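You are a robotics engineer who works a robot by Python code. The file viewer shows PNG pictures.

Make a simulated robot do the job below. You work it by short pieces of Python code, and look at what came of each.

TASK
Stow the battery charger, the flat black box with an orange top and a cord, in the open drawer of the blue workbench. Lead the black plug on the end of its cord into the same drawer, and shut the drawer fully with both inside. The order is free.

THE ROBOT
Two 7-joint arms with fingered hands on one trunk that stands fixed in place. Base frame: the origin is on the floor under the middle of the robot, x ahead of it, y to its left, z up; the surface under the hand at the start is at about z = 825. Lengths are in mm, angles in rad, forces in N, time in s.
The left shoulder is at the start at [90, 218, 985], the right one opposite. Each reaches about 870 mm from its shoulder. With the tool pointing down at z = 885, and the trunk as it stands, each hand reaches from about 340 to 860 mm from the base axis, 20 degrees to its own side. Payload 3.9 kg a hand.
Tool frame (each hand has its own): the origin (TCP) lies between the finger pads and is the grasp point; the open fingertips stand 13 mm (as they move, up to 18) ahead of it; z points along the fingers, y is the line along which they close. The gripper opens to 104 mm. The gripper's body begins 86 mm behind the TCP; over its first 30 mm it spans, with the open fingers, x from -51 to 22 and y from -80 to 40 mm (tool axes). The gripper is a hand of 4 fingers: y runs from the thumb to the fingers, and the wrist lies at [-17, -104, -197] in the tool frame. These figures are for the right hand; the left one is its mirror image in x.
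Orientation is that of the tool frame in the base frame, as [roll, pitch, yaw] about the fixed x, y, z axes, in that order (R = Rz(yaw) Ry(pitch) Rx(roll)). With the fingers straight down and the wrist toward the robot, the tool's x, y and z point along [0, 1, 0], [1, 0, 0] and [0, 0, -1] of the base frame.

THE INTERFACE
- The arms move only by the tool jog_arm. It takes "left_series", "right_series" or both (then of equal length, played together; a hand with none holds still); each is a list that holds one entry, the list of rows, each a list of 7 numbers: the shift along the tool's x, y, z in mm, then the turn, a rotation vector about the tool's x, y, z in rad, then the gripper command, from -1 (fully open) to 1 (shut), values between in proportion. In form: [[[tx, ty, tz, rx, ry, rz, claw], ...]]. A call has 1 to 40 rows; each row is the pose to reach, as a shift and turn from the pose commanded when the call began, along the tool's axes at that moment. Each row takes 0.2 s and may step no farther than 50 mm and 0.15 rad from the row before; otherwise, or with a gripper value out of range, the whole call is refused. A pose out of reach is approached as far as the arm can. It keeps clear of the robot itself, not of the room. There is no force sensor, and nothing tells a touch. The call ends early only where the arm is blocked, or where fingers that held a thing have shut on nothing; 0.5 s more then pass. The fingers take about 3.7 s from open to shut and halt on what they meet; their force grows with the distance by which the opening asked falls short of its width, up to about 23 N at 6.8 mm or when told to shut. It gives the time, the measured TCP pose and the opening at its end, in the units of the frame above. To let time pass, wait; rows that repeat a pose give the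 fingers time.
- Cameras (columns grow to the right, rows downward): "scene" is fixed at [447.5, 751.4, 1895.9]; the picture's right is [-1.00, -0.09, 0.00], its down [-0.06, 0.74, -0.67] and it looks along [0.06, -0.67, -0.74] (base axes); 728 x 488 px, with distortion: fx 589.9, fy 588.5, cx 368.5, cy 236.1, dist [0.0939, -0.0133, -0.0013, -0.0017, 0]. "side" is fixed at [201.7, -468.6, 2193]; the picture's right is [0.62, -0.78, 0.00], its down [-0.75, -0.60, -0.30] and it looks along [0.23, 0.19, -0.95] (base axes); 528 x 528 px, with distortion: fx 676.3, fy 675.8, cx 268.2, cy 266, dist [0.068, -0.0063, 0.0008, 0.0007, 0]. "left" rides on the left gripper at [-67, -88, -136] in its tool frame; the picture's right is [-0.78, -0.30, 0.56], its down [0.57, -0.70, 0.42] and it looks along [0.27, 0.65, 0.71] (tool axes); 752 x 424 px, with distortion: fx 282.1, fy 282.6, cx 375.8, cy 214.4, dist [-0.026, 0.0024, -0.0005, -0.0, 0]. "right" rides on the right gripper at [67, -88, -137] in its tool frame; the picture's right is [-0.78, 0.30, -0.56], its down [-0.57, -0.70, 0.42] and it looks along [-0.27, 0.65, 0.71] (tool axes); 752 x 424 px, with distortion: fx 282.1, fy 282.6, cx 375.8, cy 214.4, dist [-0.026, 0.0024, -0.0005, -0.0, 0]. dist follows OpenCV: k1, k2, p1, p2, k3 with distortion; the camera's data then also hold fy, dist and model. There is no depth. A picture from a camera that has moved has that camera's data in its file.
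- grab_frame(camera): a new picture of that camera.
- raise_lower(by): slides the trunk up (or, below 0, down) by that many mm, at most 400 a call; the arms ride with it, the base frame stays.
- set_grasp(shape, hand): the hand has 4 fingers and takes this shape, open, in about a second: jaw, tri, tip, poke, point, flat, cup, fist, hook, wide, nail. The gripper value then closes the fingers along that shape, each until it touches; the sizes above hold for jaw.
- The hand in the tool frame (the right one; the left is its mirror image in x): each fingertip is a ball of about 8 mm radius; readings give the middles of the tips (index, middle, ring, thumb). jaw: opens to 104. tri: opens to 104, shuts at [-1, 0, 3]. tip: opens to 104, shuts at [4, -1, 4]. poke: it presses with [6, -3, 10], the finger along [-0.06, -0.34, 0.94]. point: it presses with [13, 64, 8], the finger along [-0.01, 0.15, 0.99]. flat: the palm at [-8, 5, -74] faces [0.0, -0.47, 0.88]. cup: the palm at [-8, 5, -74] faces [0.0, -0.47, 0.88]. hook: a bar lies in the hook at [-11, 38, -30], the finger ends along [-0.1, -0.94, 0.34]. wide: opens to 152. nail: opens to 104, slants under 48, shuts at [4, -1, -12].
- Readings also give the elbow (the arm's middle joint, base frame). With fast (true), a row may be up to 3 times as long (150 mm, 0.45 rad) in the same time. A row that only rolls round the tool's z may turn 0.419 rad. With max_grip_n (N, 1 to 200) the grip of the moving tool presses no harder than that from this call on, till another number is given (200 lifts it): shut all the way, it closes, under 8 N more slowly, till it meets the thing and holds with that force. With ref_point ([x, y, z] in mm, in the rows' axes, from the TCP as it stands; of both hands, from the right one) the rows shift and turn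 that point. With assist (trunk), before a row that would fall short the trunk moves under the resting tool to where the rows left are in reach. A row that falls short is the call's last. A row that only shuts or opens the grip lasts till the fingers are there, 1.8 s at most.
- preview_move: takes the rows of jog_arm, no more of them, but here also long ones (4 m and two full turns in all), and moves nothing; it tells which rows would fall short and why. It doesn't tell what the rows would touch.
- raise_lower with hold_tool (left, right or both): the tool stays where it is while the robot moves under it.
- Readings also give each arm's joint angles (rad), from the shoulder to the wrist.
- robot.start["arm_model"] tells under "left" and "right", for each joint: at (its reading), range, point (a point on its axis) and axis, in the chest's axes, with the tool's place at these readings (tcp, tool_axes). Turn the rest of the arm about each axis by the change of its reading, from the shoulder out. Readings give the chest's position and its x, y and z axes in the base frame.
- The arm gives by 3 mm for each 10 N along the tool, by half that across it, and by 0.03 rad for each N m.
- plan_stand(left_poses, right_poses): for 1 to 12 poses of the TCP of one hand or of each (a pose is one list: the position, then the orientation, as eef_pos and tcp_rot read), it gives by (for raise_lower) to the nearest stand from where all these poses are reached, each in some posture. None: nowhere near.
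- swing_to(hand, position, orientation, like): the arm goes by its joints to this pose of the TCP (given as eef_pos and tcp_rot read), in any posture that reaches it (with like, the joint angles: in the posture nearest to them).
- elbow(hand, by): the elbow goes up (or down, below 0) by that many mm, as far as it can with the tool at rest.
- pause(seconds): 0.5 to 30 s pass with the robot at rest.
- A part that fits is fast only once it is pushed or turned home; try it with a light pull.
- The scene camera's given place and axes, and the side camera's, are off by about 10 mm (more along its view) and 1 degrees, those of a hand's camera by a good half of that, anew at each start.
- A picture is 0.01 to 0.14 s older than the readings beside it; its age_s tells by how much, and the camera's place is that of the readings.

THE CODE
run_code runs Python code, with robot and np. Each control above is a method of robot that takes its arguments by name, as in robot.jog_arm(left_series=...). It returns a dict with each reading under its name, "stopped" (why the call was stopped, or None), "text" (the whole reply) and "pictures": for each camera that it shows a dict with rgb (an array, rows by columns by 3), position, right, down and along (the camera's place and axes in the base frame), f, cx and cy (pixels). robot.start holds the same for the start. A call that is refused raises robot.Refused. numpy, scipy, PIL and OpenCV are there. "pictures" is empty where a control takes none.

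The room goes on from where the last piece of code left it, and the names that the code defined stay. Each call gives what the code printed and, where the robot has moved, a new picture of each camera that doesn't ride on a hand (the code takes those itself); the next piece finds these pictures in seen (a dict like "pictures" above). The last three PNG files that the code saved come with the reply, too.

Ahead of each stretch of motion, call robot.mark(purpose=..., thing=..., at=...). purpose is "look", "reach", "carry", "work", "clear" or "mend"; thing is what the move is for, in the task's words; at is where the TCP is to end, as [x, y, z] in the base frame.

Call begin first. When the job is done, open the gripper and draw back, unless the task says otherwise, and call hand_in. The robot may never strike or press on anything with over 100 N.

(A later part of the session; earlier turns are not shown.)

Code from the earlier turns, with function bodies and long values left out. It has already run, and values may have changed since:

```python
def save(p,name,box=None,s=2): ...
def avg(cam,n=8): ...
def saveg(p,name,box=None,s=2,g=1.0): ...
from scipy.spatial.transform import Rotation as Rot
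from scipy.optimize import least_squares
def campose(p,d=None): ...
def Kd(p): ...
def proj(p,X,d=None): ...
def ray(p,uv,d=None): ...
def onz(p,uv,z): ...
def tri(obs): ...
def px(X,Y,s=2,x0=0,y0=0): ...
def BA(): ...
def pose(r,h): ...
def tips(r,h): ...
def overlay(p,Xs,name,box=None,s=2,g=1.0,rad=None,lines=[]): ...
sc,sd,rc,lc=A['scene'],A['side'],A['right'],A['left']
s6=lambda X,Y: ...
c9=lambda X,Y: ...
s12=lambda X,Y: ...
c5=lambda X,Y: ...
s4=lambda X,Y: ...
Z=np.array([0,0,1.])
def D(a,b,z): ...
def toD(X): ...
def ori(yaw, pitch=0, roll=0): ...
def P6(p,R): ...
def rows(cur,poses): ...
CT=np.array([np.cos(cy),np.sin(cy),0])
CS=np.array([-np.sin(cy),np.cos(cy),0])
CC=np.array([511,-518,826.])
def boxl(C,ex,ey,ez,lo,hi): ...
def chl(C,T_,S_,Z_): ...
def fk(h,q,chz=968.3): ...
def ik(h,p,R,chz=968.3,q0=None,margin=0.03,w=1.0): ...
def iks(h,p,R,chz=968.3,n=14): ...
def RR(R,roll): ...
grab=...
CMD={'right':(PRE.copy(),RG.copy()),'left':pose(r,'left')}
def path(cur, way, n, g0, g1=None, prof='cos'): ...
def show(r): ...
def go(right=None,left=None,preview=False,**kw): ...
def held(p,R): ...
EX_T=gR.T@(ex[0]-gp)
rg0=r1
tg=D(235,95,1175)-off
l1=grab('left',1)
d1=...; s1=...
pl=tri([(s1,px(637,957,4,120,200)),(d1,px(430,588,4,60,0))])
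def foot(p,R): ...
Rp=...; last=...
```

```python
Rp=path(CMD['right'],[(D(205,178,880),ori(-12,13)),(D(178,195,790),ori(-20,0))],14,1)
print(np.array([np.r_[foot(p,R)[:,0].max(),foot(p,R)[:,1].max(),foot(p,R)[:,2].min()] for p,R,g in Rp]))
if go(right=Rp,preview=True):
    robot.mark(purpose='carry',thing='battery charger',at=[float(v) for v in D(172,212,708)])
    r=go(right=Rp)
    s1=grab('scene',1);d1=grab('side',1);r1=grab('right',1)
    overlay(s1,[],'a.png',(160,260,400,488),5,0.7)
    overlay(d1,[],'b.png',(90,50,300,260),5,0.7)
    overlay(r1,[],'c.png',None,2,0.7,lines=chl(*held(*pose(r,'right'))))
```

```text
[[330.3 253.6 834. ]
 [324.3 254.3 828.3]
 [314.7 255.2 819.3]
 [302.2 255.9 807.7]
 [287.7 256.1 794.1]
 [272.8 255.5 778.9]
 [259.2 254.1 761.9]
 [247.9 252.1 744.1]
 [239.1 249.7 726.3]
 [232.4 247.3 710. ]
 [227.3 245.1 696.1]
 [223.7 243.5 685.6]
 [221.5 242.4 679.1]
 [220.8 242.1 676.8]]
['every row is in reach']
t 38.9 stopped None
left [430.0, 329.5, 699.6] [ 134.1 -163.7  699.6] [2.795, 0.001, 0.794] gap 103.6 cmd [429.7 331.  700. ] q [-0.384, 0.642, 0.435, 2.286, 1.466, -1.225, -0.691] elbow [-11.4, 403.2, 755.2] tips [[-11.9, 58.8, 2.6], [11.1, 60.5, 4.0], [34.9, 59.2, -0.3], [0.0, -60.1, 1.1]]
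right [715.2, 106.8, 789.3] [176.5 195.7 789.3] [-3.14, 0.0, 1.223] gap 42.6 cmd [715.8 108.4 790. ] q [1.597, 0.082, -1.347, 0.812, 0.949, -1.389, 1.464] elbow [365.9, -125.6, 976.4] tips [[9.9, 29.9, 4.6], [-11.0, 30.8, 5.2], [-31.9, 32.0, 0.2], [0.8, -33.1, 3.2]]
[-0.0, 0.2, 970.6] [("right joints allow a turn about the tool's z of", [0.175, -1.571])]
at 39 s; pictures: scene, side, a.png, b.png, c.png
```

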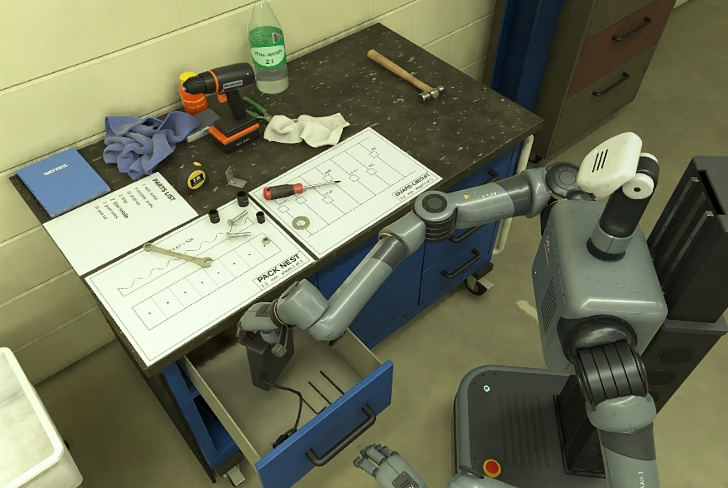

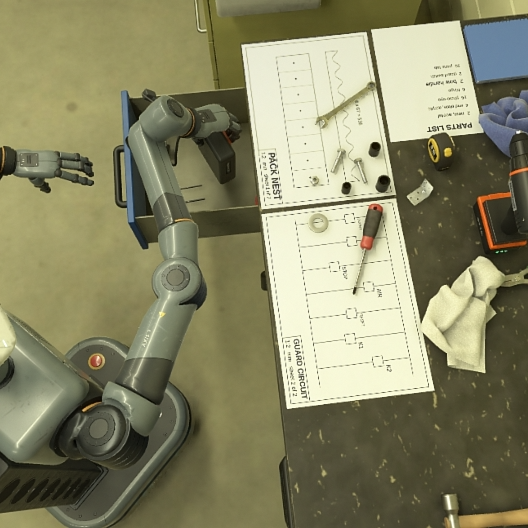

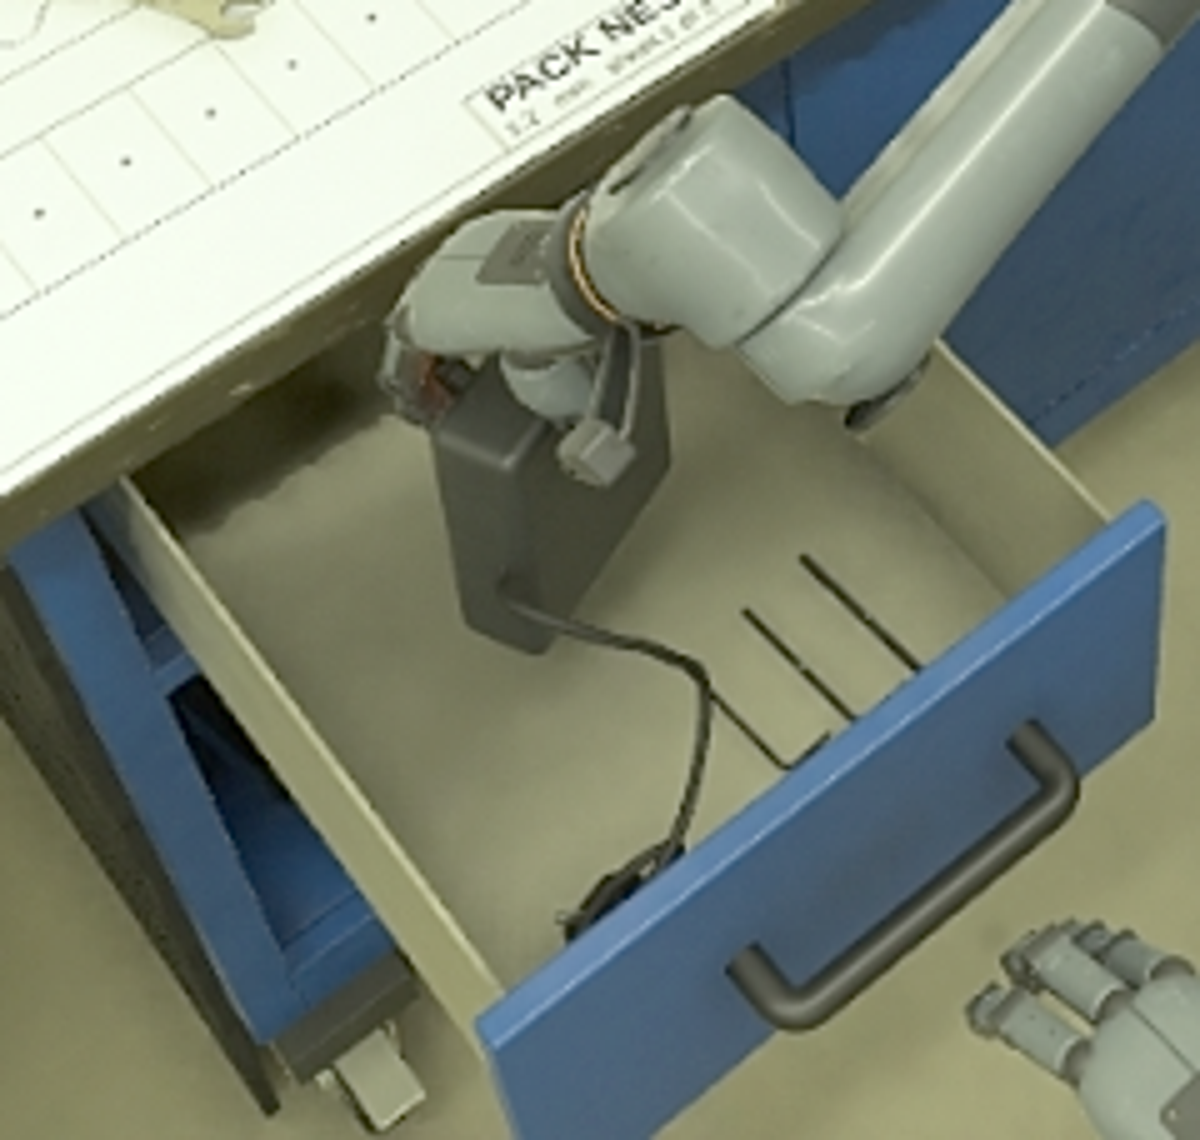

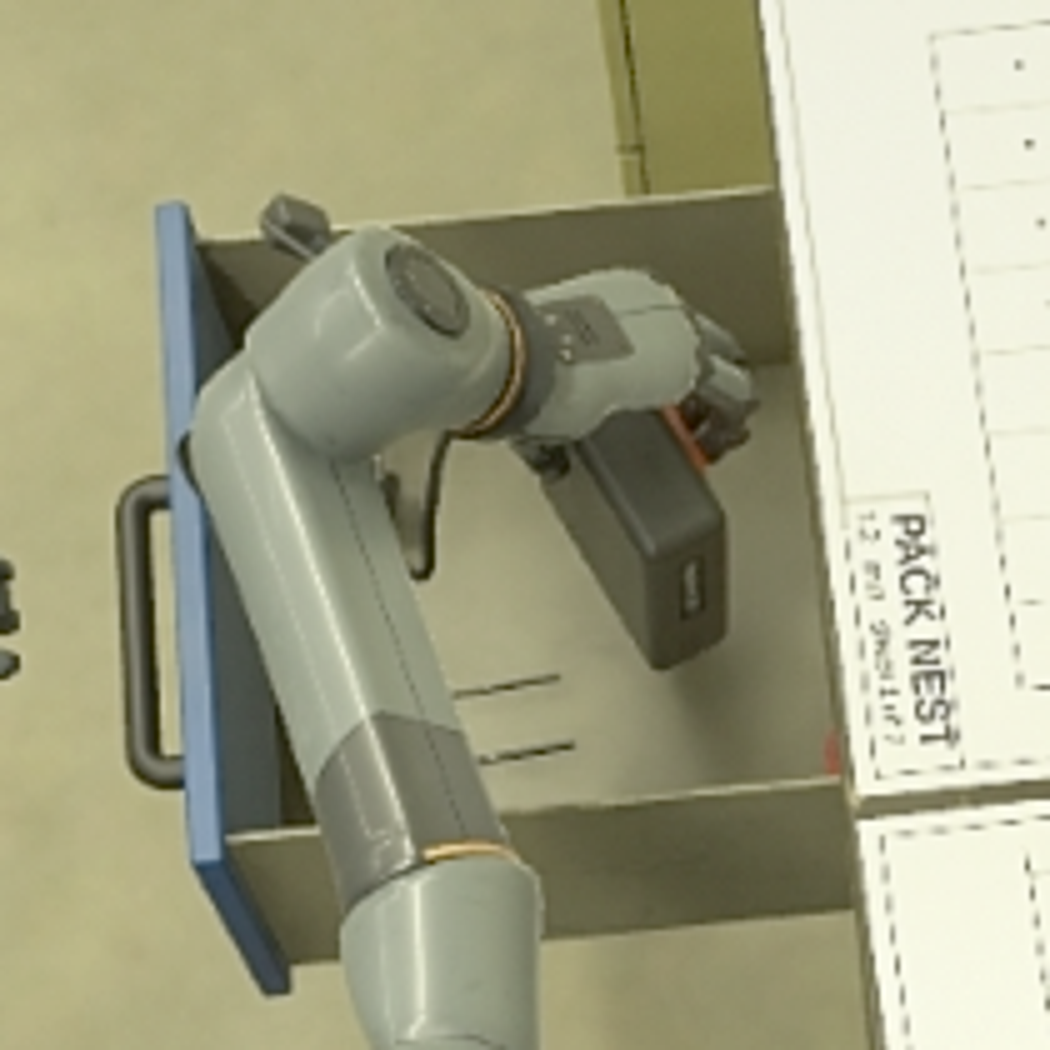

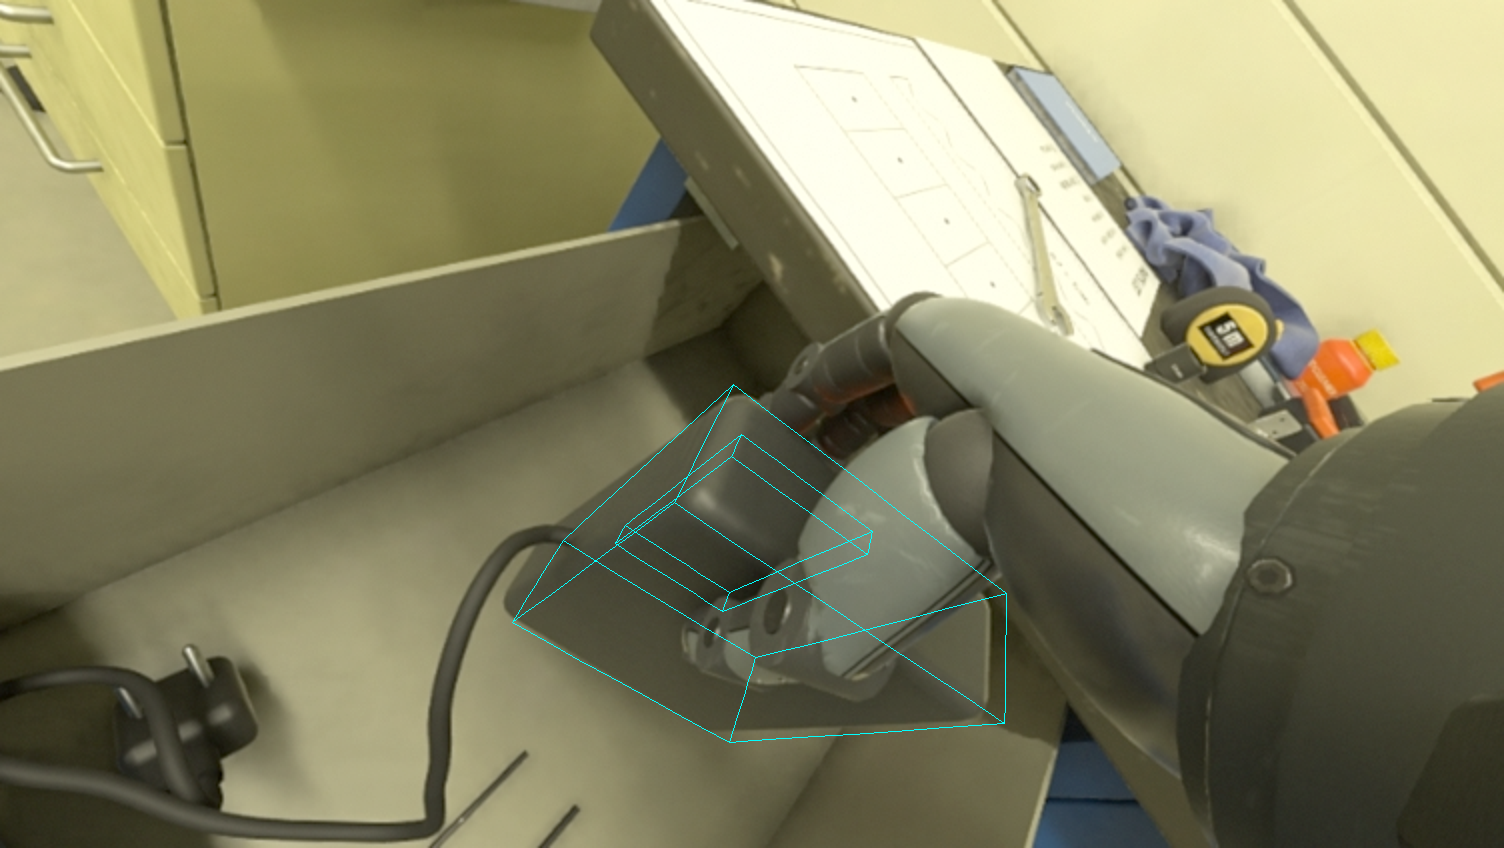

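```python
from scipy.optimize import minimize_scalar
from scipy.ndimage import map_coordinates
def raybox(o,v,C,R,hs,rad):
    o2=R.T@(o-C);v2=R.T@v;t0=-o2@v2
    ts=t0+np.linspace(-130,130,521);P=o2+ts[:,None]*v2
    q=np.abs(P)-(hs-rad);sd=np.linalg.norm(np.maximum(q,0),axis=1)+np.minimum(q.max(1),0)-rad
    return sd.min()
def fitbox(obs,C0,Rb0,hs,rad=5,dims=False):
    rs=[(ray(p,uv),w) for p,uv,w in obs]
    def f(x):
        h=hs+(x[6:9] if dims else 0)
        return np.r_[[w*raybox(o,v,C0+x[:3],Rot.from_rotvec(x[3:6]/100).as_matrix()@Rb0,h,rad) for (o,v),w in rs],0.03*x]
    s=least_squares(f,np.zeros(9 if dims else 6)+1e-2,diff_step=None,x_scale=1.0,loss='soft_l1')
    return C0+s.x[:3],Rot.from_rotvec(s.x[3:6]/100).as_matrix()@Rb0,s
HS=np.array([21,58,74.5])
ob0=[(rg0,px(*u),1) for u in [(530,582),(620,484),(680,431),(715,403),(515,608),(580,657),(650,693),(720,735),(780,733),(860,728),(960,719),(1003,690),(1003,620)]]
ob0+=[(sd,s6(*u),.6) for u in [(560,313),(700,412),(845,507),(900,477),(975,405),(1007,352),(940,293),(700,145),(645,180),(585,270)]]
ob0+=[(sc,c9(*u),.6) for u in [(190,620),(191,670),(230,701),(290,701),(333,670),(337,550)]]
Rb=np.array([CT,CS,Z]).T
C_,R_,s_=fitbox(ob0,CC+74.5*Z,Rb,HS,dims=True);print('start',C_,np.degrees(s_.x[3:6]/100),HS+s_.x[6:],s_.fun.round(1))
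HS2=HS+s_.x[6:]
ob=[(r1,px(*u),1) for u in [(520,572),(620,484),(680,436),(715,408),(504,603),(515,622),(580,657),(650,698),(705,730),(760,733),(860,727),(960,721),(990,690),(988,620)]]
ob+=[(d1,px(*u,5,90,50),.6) for u in [(545,485),(600,578),(650,660),(665,671),(700,658),(727,630),(725,570),(724,520),(710,480)]]
ob+=[(s1,px(*u,5,160,260),.6) for u in [(432,440),(447,530),(463,620),(500,642),(535,655),(600,570),(668,470),(665,400)]]
C,T_,S_,Z_=held(*pose(r,'right'));Rb=np.array([T_,S_,Z_]).T
C1,R1,s_=fitbox(ob,C+74.5*Z_,Rb,HS2);print('now',toD(C1),Rb.T@s_.x[:3],'rot (t,s,z) deg',np.degrees(Rb.T@s_.x[3:6]/100),s_.fun.round(1))
print('key tip',toD(tri([(r1,px(526,753)),(d1,px(559,677,5,90,50)),(sc,px(594,786))])[0]),toD(tri([(r1,px(577,807)),(d1,px(574,745,5,90,50)),(s1,px(745,610,5,160,260))])[0]))
X,e=tri([(r1,px(433,826)),(d1,px(423,575,5,90,50)),(s1,px(697,670,5,160,260))]);print('cord kink',toD(X),e)
L=boxl(C1,*R1.T,-HS2,HS2)
s2=grab('scene',3);d2=grab('side',3);r2=grab('right',3)
overlay(s2,[],'a.png',(220,300,320,420),8,0.7,lines=L)
overlay(d2,[],'b.png',(170,90,260,200),8,0.7,lines=L)
overlay(r2,[],'c.png',(200,150,560,424),4,0.7,lines=L)
```

```text
start [ 509.4 -516.6  901.9] [ 0.7 -0.  -0.5] [21.5 57.7 75.4] [ 0.6  0.3  0.3 -0.3  0.2  0.6 -0.6  0.3  0.4  0.5 -0.   0.2 -0.2 -1.3 -1.3 -0.5 -0.4 -0.   0.2  0.8 -0.5 -0.2 -1.  -0.2 -0.2  0.   0.  -0.  -0.2
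 -0.   0.   0.   0.  -0.  -0.   0.  -0.   0. ]
now [160.4 197.3 749.2] [-1.   3.1 -1.7] rot (t,s,z) deg [ 2.6 -0.4  0.2] [ 2.9 -0.3 -0.   0.1  1.5 -0.8 -1.5 -0.9 -0.5  0.2 -0.7 -1.2  0.7 -0.6  0.2  0.5  0.7  1.2  2.5 -0.8 -0.7  0.  -0.2 -1.8 -1.8 -1.2 -0.9 -1.2  0.5
  1.4  1.7  0.   0.1 -0.1  0.1 -0.1  0. ]
key tip [140.7 148.5 596.1] [102.2 153.3 595.5]
cord kink [159.6  95.6 692.6] [3.1 4.7 2.8]
at 39 s; pictures: a.png, b.png, c.png
```

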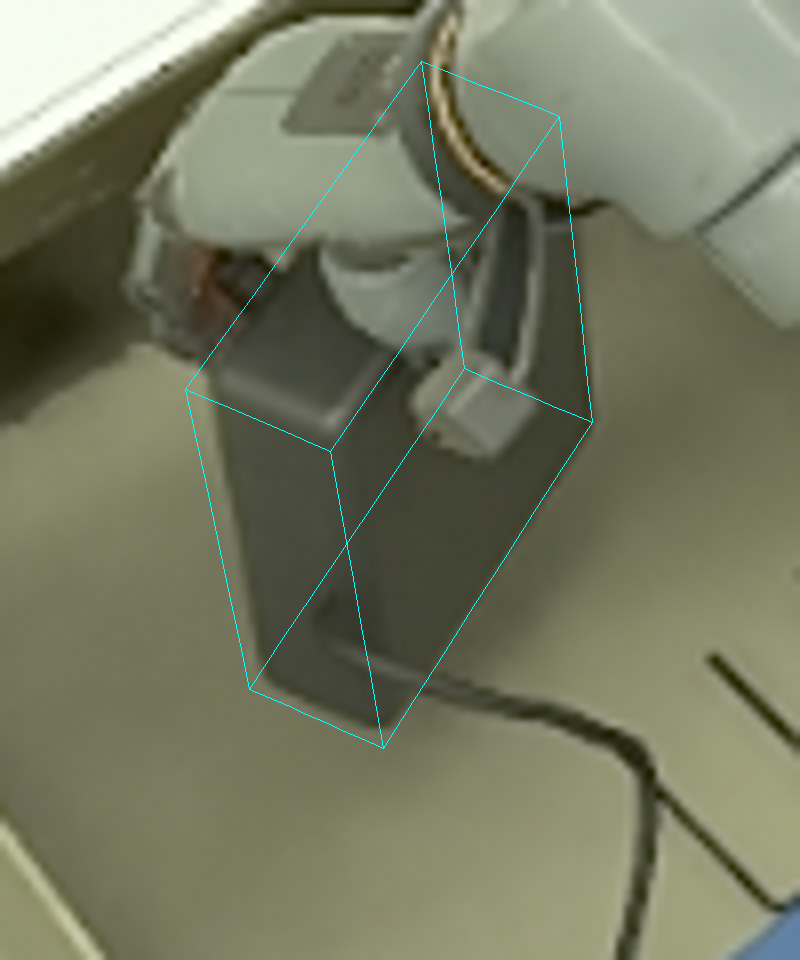

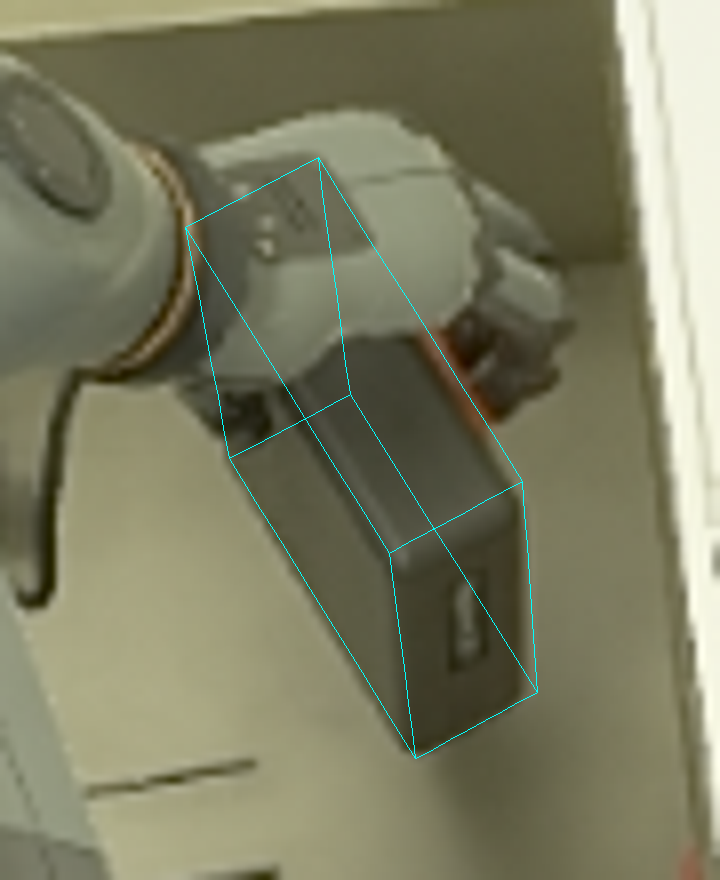

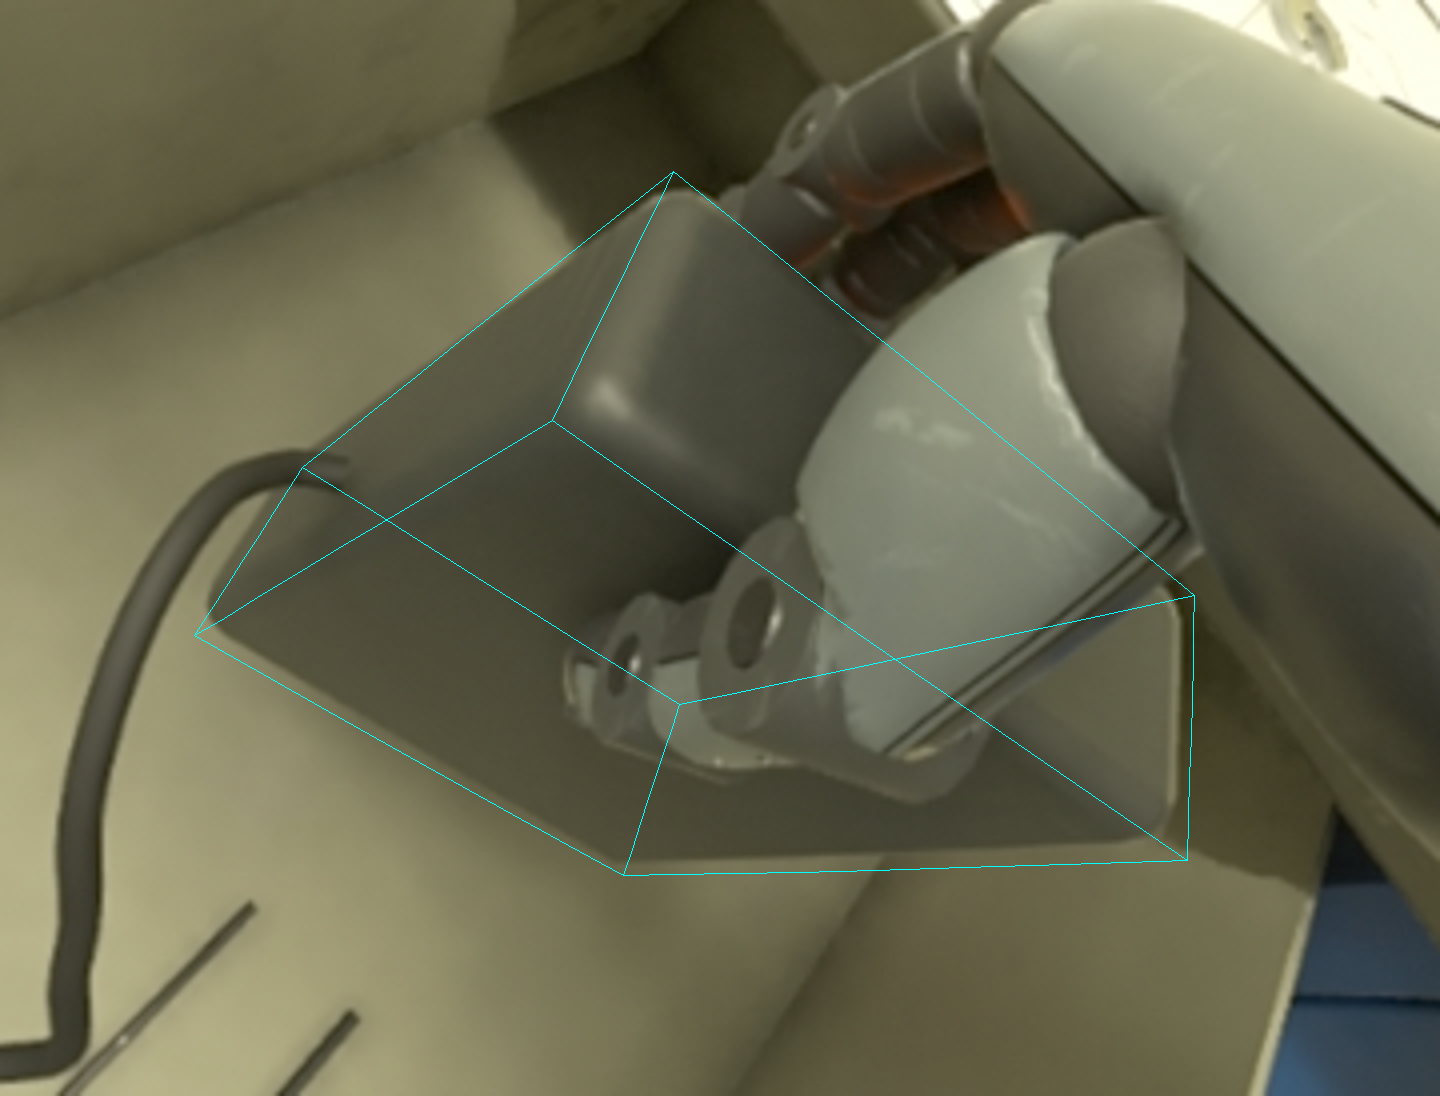

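```python
p_,R_h=pose(r,'right');BOX_T=(R_h.T@(C1-p_),R_h.T@R1)
for a in (180,174,168,160):
    Rf=ori(-20);Rf=Rot.from_rotvec(Rf[:,1]*np.radians(-2.6)).as_matrix()@Rf
    fin=D(a,210,708)
    Rp=path(CMD['right'],[(D(a,207,742),Rf),(fin,Rf)],11,1,prof='mj')
    if go(right=Rp+[(fin+[4,3,-2],Rf,1)],preview=True):
        print(a,(Rf@BOX_T[1]).round(3).tolist())
        robot.mark(purpose='carry',thing='battery charger',at=[float(v) for v in fin])
        r=go(right=Rp);break
s1=grab('scene',2);d1=grab('side',2);r1=grab('right',2)
p_,R_h=pose(r,'right');L=boxl(p_+R_h@BOX_T[0],*(R_h@BOX_T[1]).T,-HS2,HS2)
print(np.array([toD(x) for x in L[0]]))
overlay(s1,[],'a.png',(160,260,400,488),5,0.7,lines=L)
overlay(d1,[],'b.png',(90,50,300,260),5,0.7)
overlay(r1,[],'c.png',None,2,0.7,lines=L)
```

```text
['right hand would fall short: row 12 (row 12: the arm is stretched; short by 3.0 mm and 0.0 rad; the last pose is in reach with the trunk moved by -50.0 mm; with assist the robot looks for a place from which the rows are in reach)']
['every row is in reach']
174 [[0.939, 0.343, -0.005], [-0.343, 0.939, 0.006], [0.007, -0.004, 1.0]]
t 41.6 stopped None
left [429.7, 329.7, 699.8] [ 134.1 -164.1  699.8] [2.795, 0.0, 0.795] gap 103.6 cmd [429.7 331.  700. ] q [-0.382, 0.646, 0.44, 2.29, 1.468, -1.229, -0.686] elbow [-9.7, 401.5, 757.0] tips [[-11.9, 58.8, 2.6], [11.1, 60.5, 4.0], [34.9, 59.2, -0.3], [0.0, -60.1, 1.1]]
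right [723.0, 95.5, 709.0] [173.9 209.2 709. ] [3.139, 0.048, 1.22] gap 42.6 cmd [723.7  95.  708. ] q [1.552, -0.035, -1.552, 0.609, 1.045, -1.237, 1.456] elbow [353.0, -99.8, 948.1] tips [[9.9, 29.9, 4.6], [-11.9, 32.0, 5.1], [-32.5, 31.9, 0.1], [0.8, -33.1, 3.2]]
[-0.2, 0.4, 967.5] [("right joints allow a turn about the tool's z of", [0.0, -1.222])]
[[ 94.7 217.  594.4]
 [112.5 256.1 594.8]
 [217.5 208.1 594. ]
 [199.6 169.1 593.6]
 [ 94.7 217.  594.4]]
at 42 s; pictures: scene, side, a.png, b.png, c.png
```

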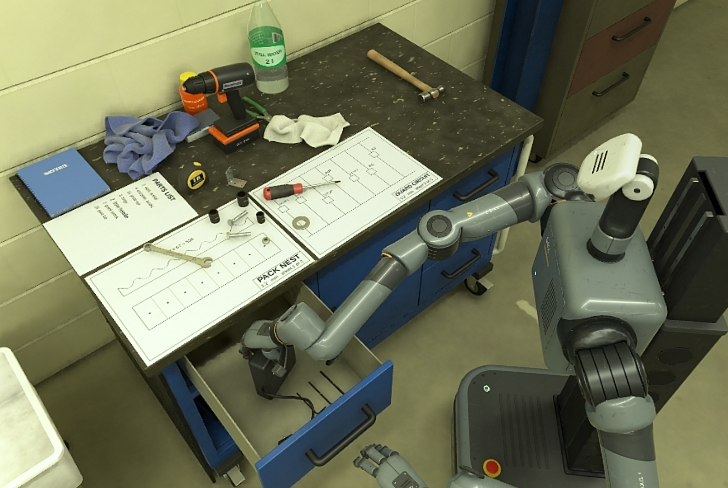

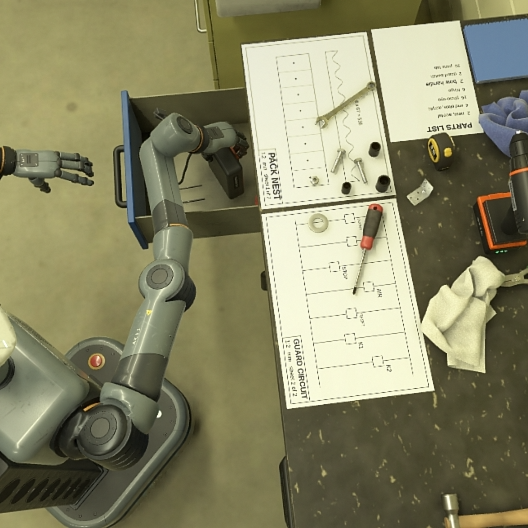

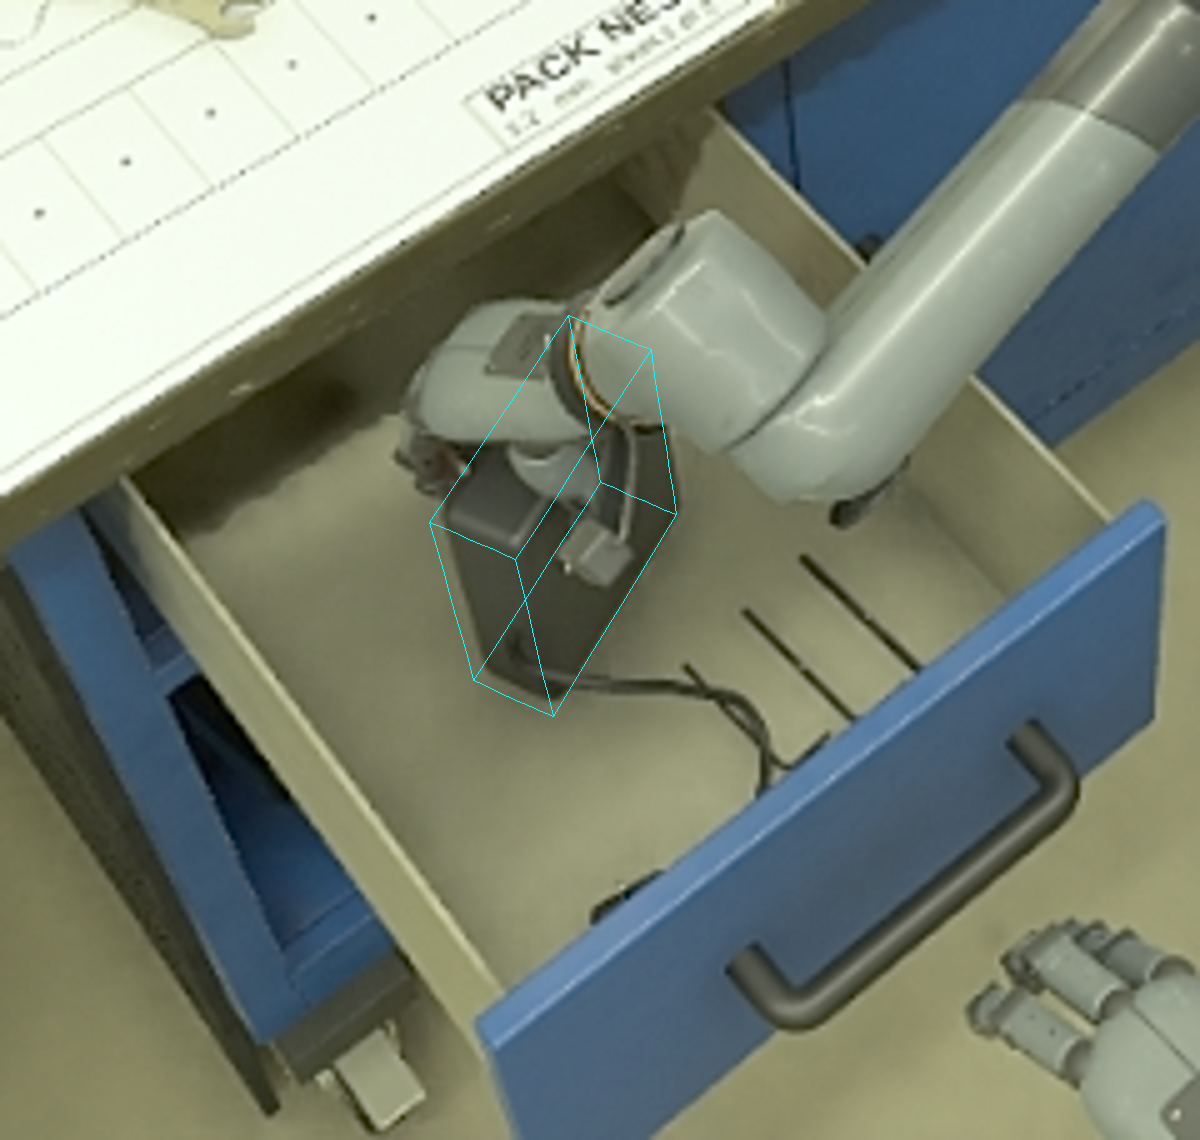

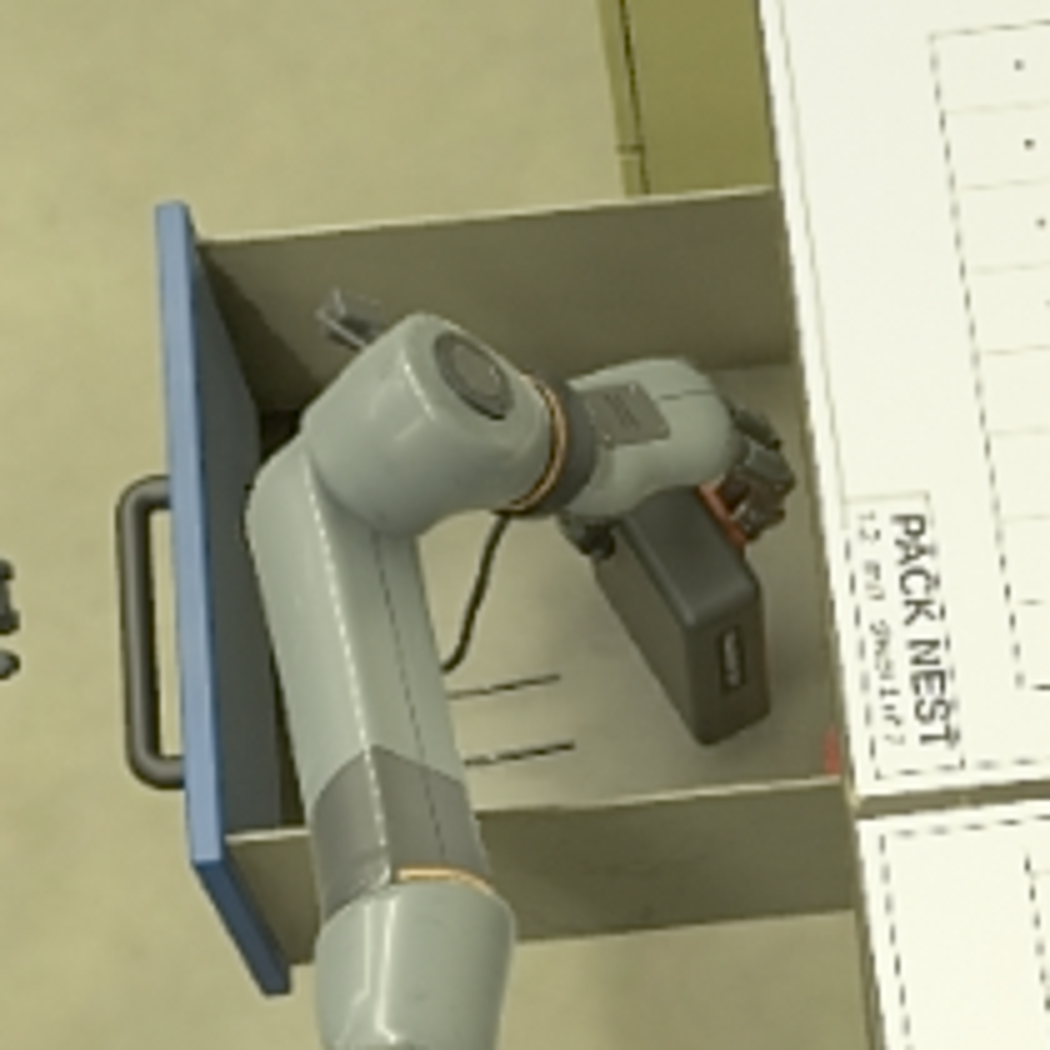

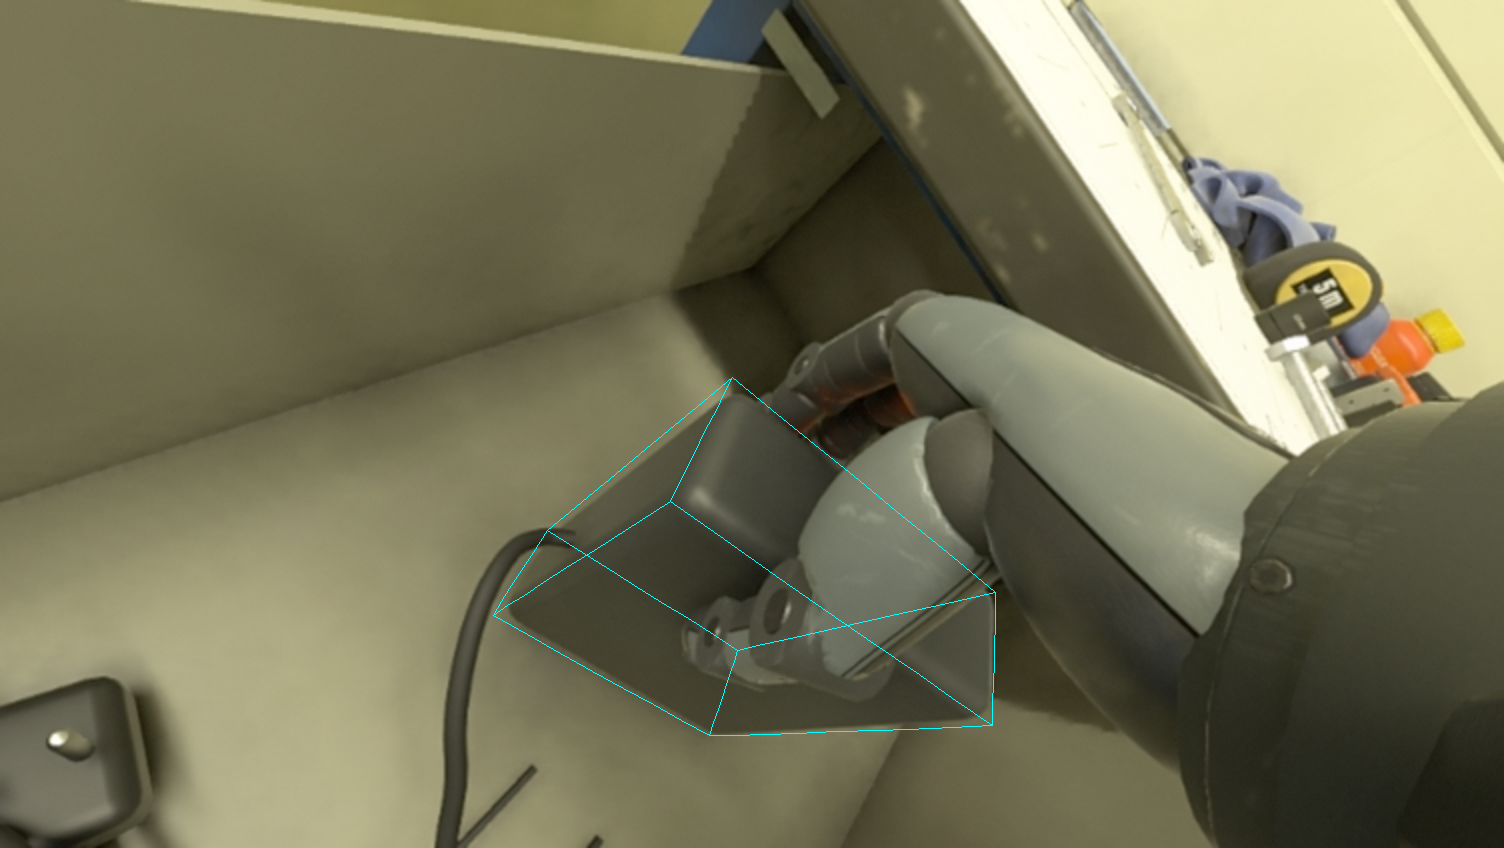

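```python
print('bench edge',toD(onz(r1,px(1000,178),826)),toD(onz(r1,px(1235,415),826)),toD(onz(d1,px(815,500,5,90,50),826)))
p0,Rf=CMD['right'];tv=Rf[:,1]
op=[(p0,Rf,-0.32)]
up=[(p0-tv*d+Z*h,Rf@Rot.from_euler('x',-pt,degrees=True).as_matrix(),-0.32) for d,h,pt in[(2,2,0),(4,9,1),(5,21,3),(10,37,5),(13,57,8),(20,82,10)]]
END=(np.array([470,-230,1010.]),ori(0,0))
Ps=path((up[-1][0],up[-1][1]),[(D(150,172,870),ori(-16,10)),(D(0,190,980),ori(-8,6)),END],200,-0.32,-1,prof='lin')
steps=np.array([30,35,40,44,46,46,46,46,44,40,35,28,20,11,4.]);idx=np.round(np.cumsum(steps)/steps.sum()*200).astype(int)-1
Rp=op+up+[Ps[i] for i in idx]
print(np.linalg.norm(np.diff([p[0] for p in Rp],axis=0),axis=1))
if go(right=Rp,preview=True):
    robot.mark(purpose='clear',thing='battery charger',at=[float(v) for v in END[0]])
    r=go(right=op)
    if r['right_finger_gap']>62:
        r=go(right=Rp[1:])
s1=grab('scene',3);d1=grab('side',3);r1=grab('right',3);l1=grab('left',3)
overlay(s1,[],'a.png',(160,260,400,488),5,0.7)
overlay(d1,[],'b.png',(90,50,300,260),5,0.7)
overlay(r1,[],'c.png',None,2,0.7)
```

```text
bench edge [214.3 198.6 826. ] [138.2 265.3 826. ] [108.1 281.2 826. ]
[ 2.8  7.3 12.  16.8 20.2 26.  32.  33.5 39.4 42.8 48.3 50.4 47.3 48.3 44.5 41.3 35.8 25.5 20.4 10.2  5.1]
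['every row is in reach']
t 43.4 stopped None
left [428.9, 330.3, 701.0] [ 133.9 -165.   701. ] [2.795, 0.0, 0.795] gap 103.6 cmd [429.7 331.  700. ] q [-0.382, 0.646, 0.44, 2.29, 1.468, -1.229, -0.686] elbow [-9.7, 401.5, 757.0] tips [[-11.9, 58.8, 2.6], [11.1, 60.5, 4.0], [34.9, 59.2, -0.3], [0.0, -60.1, 1.1]]
right [722.7, 96.8, 707.8] [174.6 208.  707.8] [3.139, 0.048, 1.223] gap 69.1 cmd [723.7  95.  708. ] q [1.55, -0.052, -1.553, 0.578, 1.051, -1.23, 1.442] elbow [351.5, -95.3, 945.9] tips [[11.2, 41.9, 4.0], [-11.1, 41.8, 4.0], [-32.5, 43.3, -0.1], [0.2, -43.4, 3.4]]
[-0.5, 0.4, 967.5] [("right joints allow a turn about the tool's z of", [0.0, -1.222])]
Traceback (most recent call last):
  File "code25", line 15, in <module>
    r=go(right=Rp[1:])
  File "code14", line 23, in go
    r=robot.jog_arm(**a,**kw)
Refused: row 12 steps farther than a row can; nothing moved
at 43 s; pictures: scene, side
```

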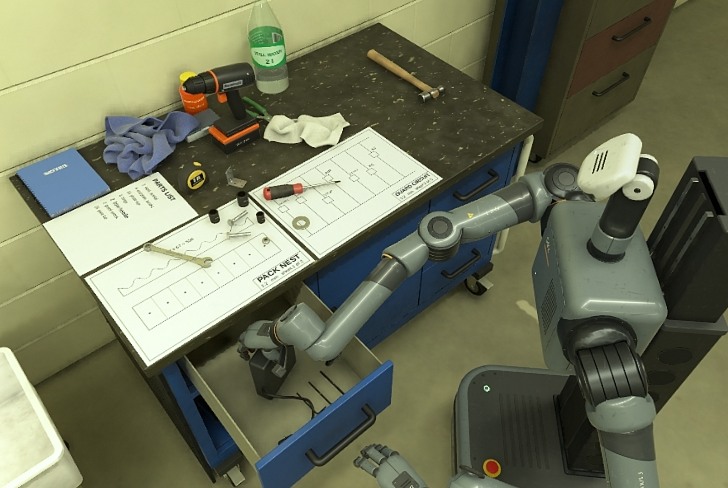

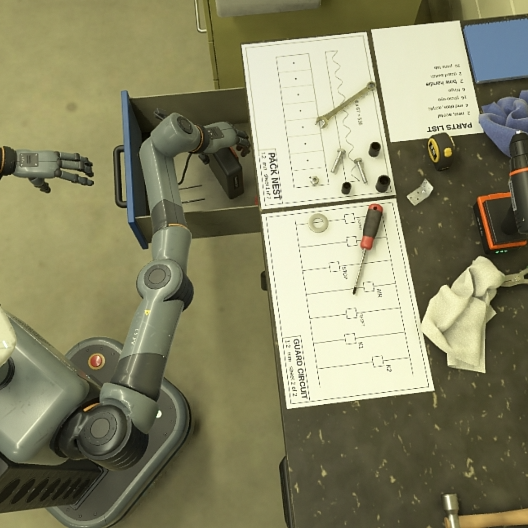

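```python
steps=np.array([30,35,40,44,46,46,46,46,46,44,40,35,28,20,11,4.]);idx=np.round(np.cumsum(steps)/steps.sum()*200).astype(int)-1
r=go(right=up+[Ps[i] for i in idx])
s1=grab('scene',3);d1=grab('side',3);r1=grab('right',3);l1=grab('left',3)
overlay(s1,[],'a.png',(160,260,400,488),5,0.7)
overlay(d1,[],'b.png',(90,50,300,260),5,0.7)
overlay(r1,[],'c.png',None,2,0.7)
```

```text
t 48.1 stopped None
left [429.1, 330.2, 701.2] [ 134.  -164.8  701.2] [2.795, 0.0, 0.795] gap 103.6 cmd [429.7 331.  700. ] q [-0.38, 0.646, 0.438, 2.288, 1.468, -1.229, -0.686] elbow [-9.7, 401.5, 757.0] tips [[-11.9, 58.8, 2.6], [11.1, 60.5, 4.0], [34.9, 59.2, -0.3], [0.0, -60.1, 1.1]]
right [470.5, -228.9, 1008.3] [-234.3  257.9 1008.3] [3.136, -0.001, 1.572] gap 100.9 cmd [ 470. -230. 1010.] q [1.494, 1.798, -0.827, 2.361, 1.693, -1.424, 1.018] elbow [138.4, -486.1, 1087.6] tips [[12.9, 53.9, 4.1], [-10.9, 60.2, 4.7], [-34.8, 59.2, 0.8], [0.2, -60.8, 0.9]]
[-0.6, 0.1, 967.9] [("right joints allow a turn about the tool's z of", [2.443, -2.443])]
at 48 s; pictures: scene, side, a.png, b.png, c.png
```

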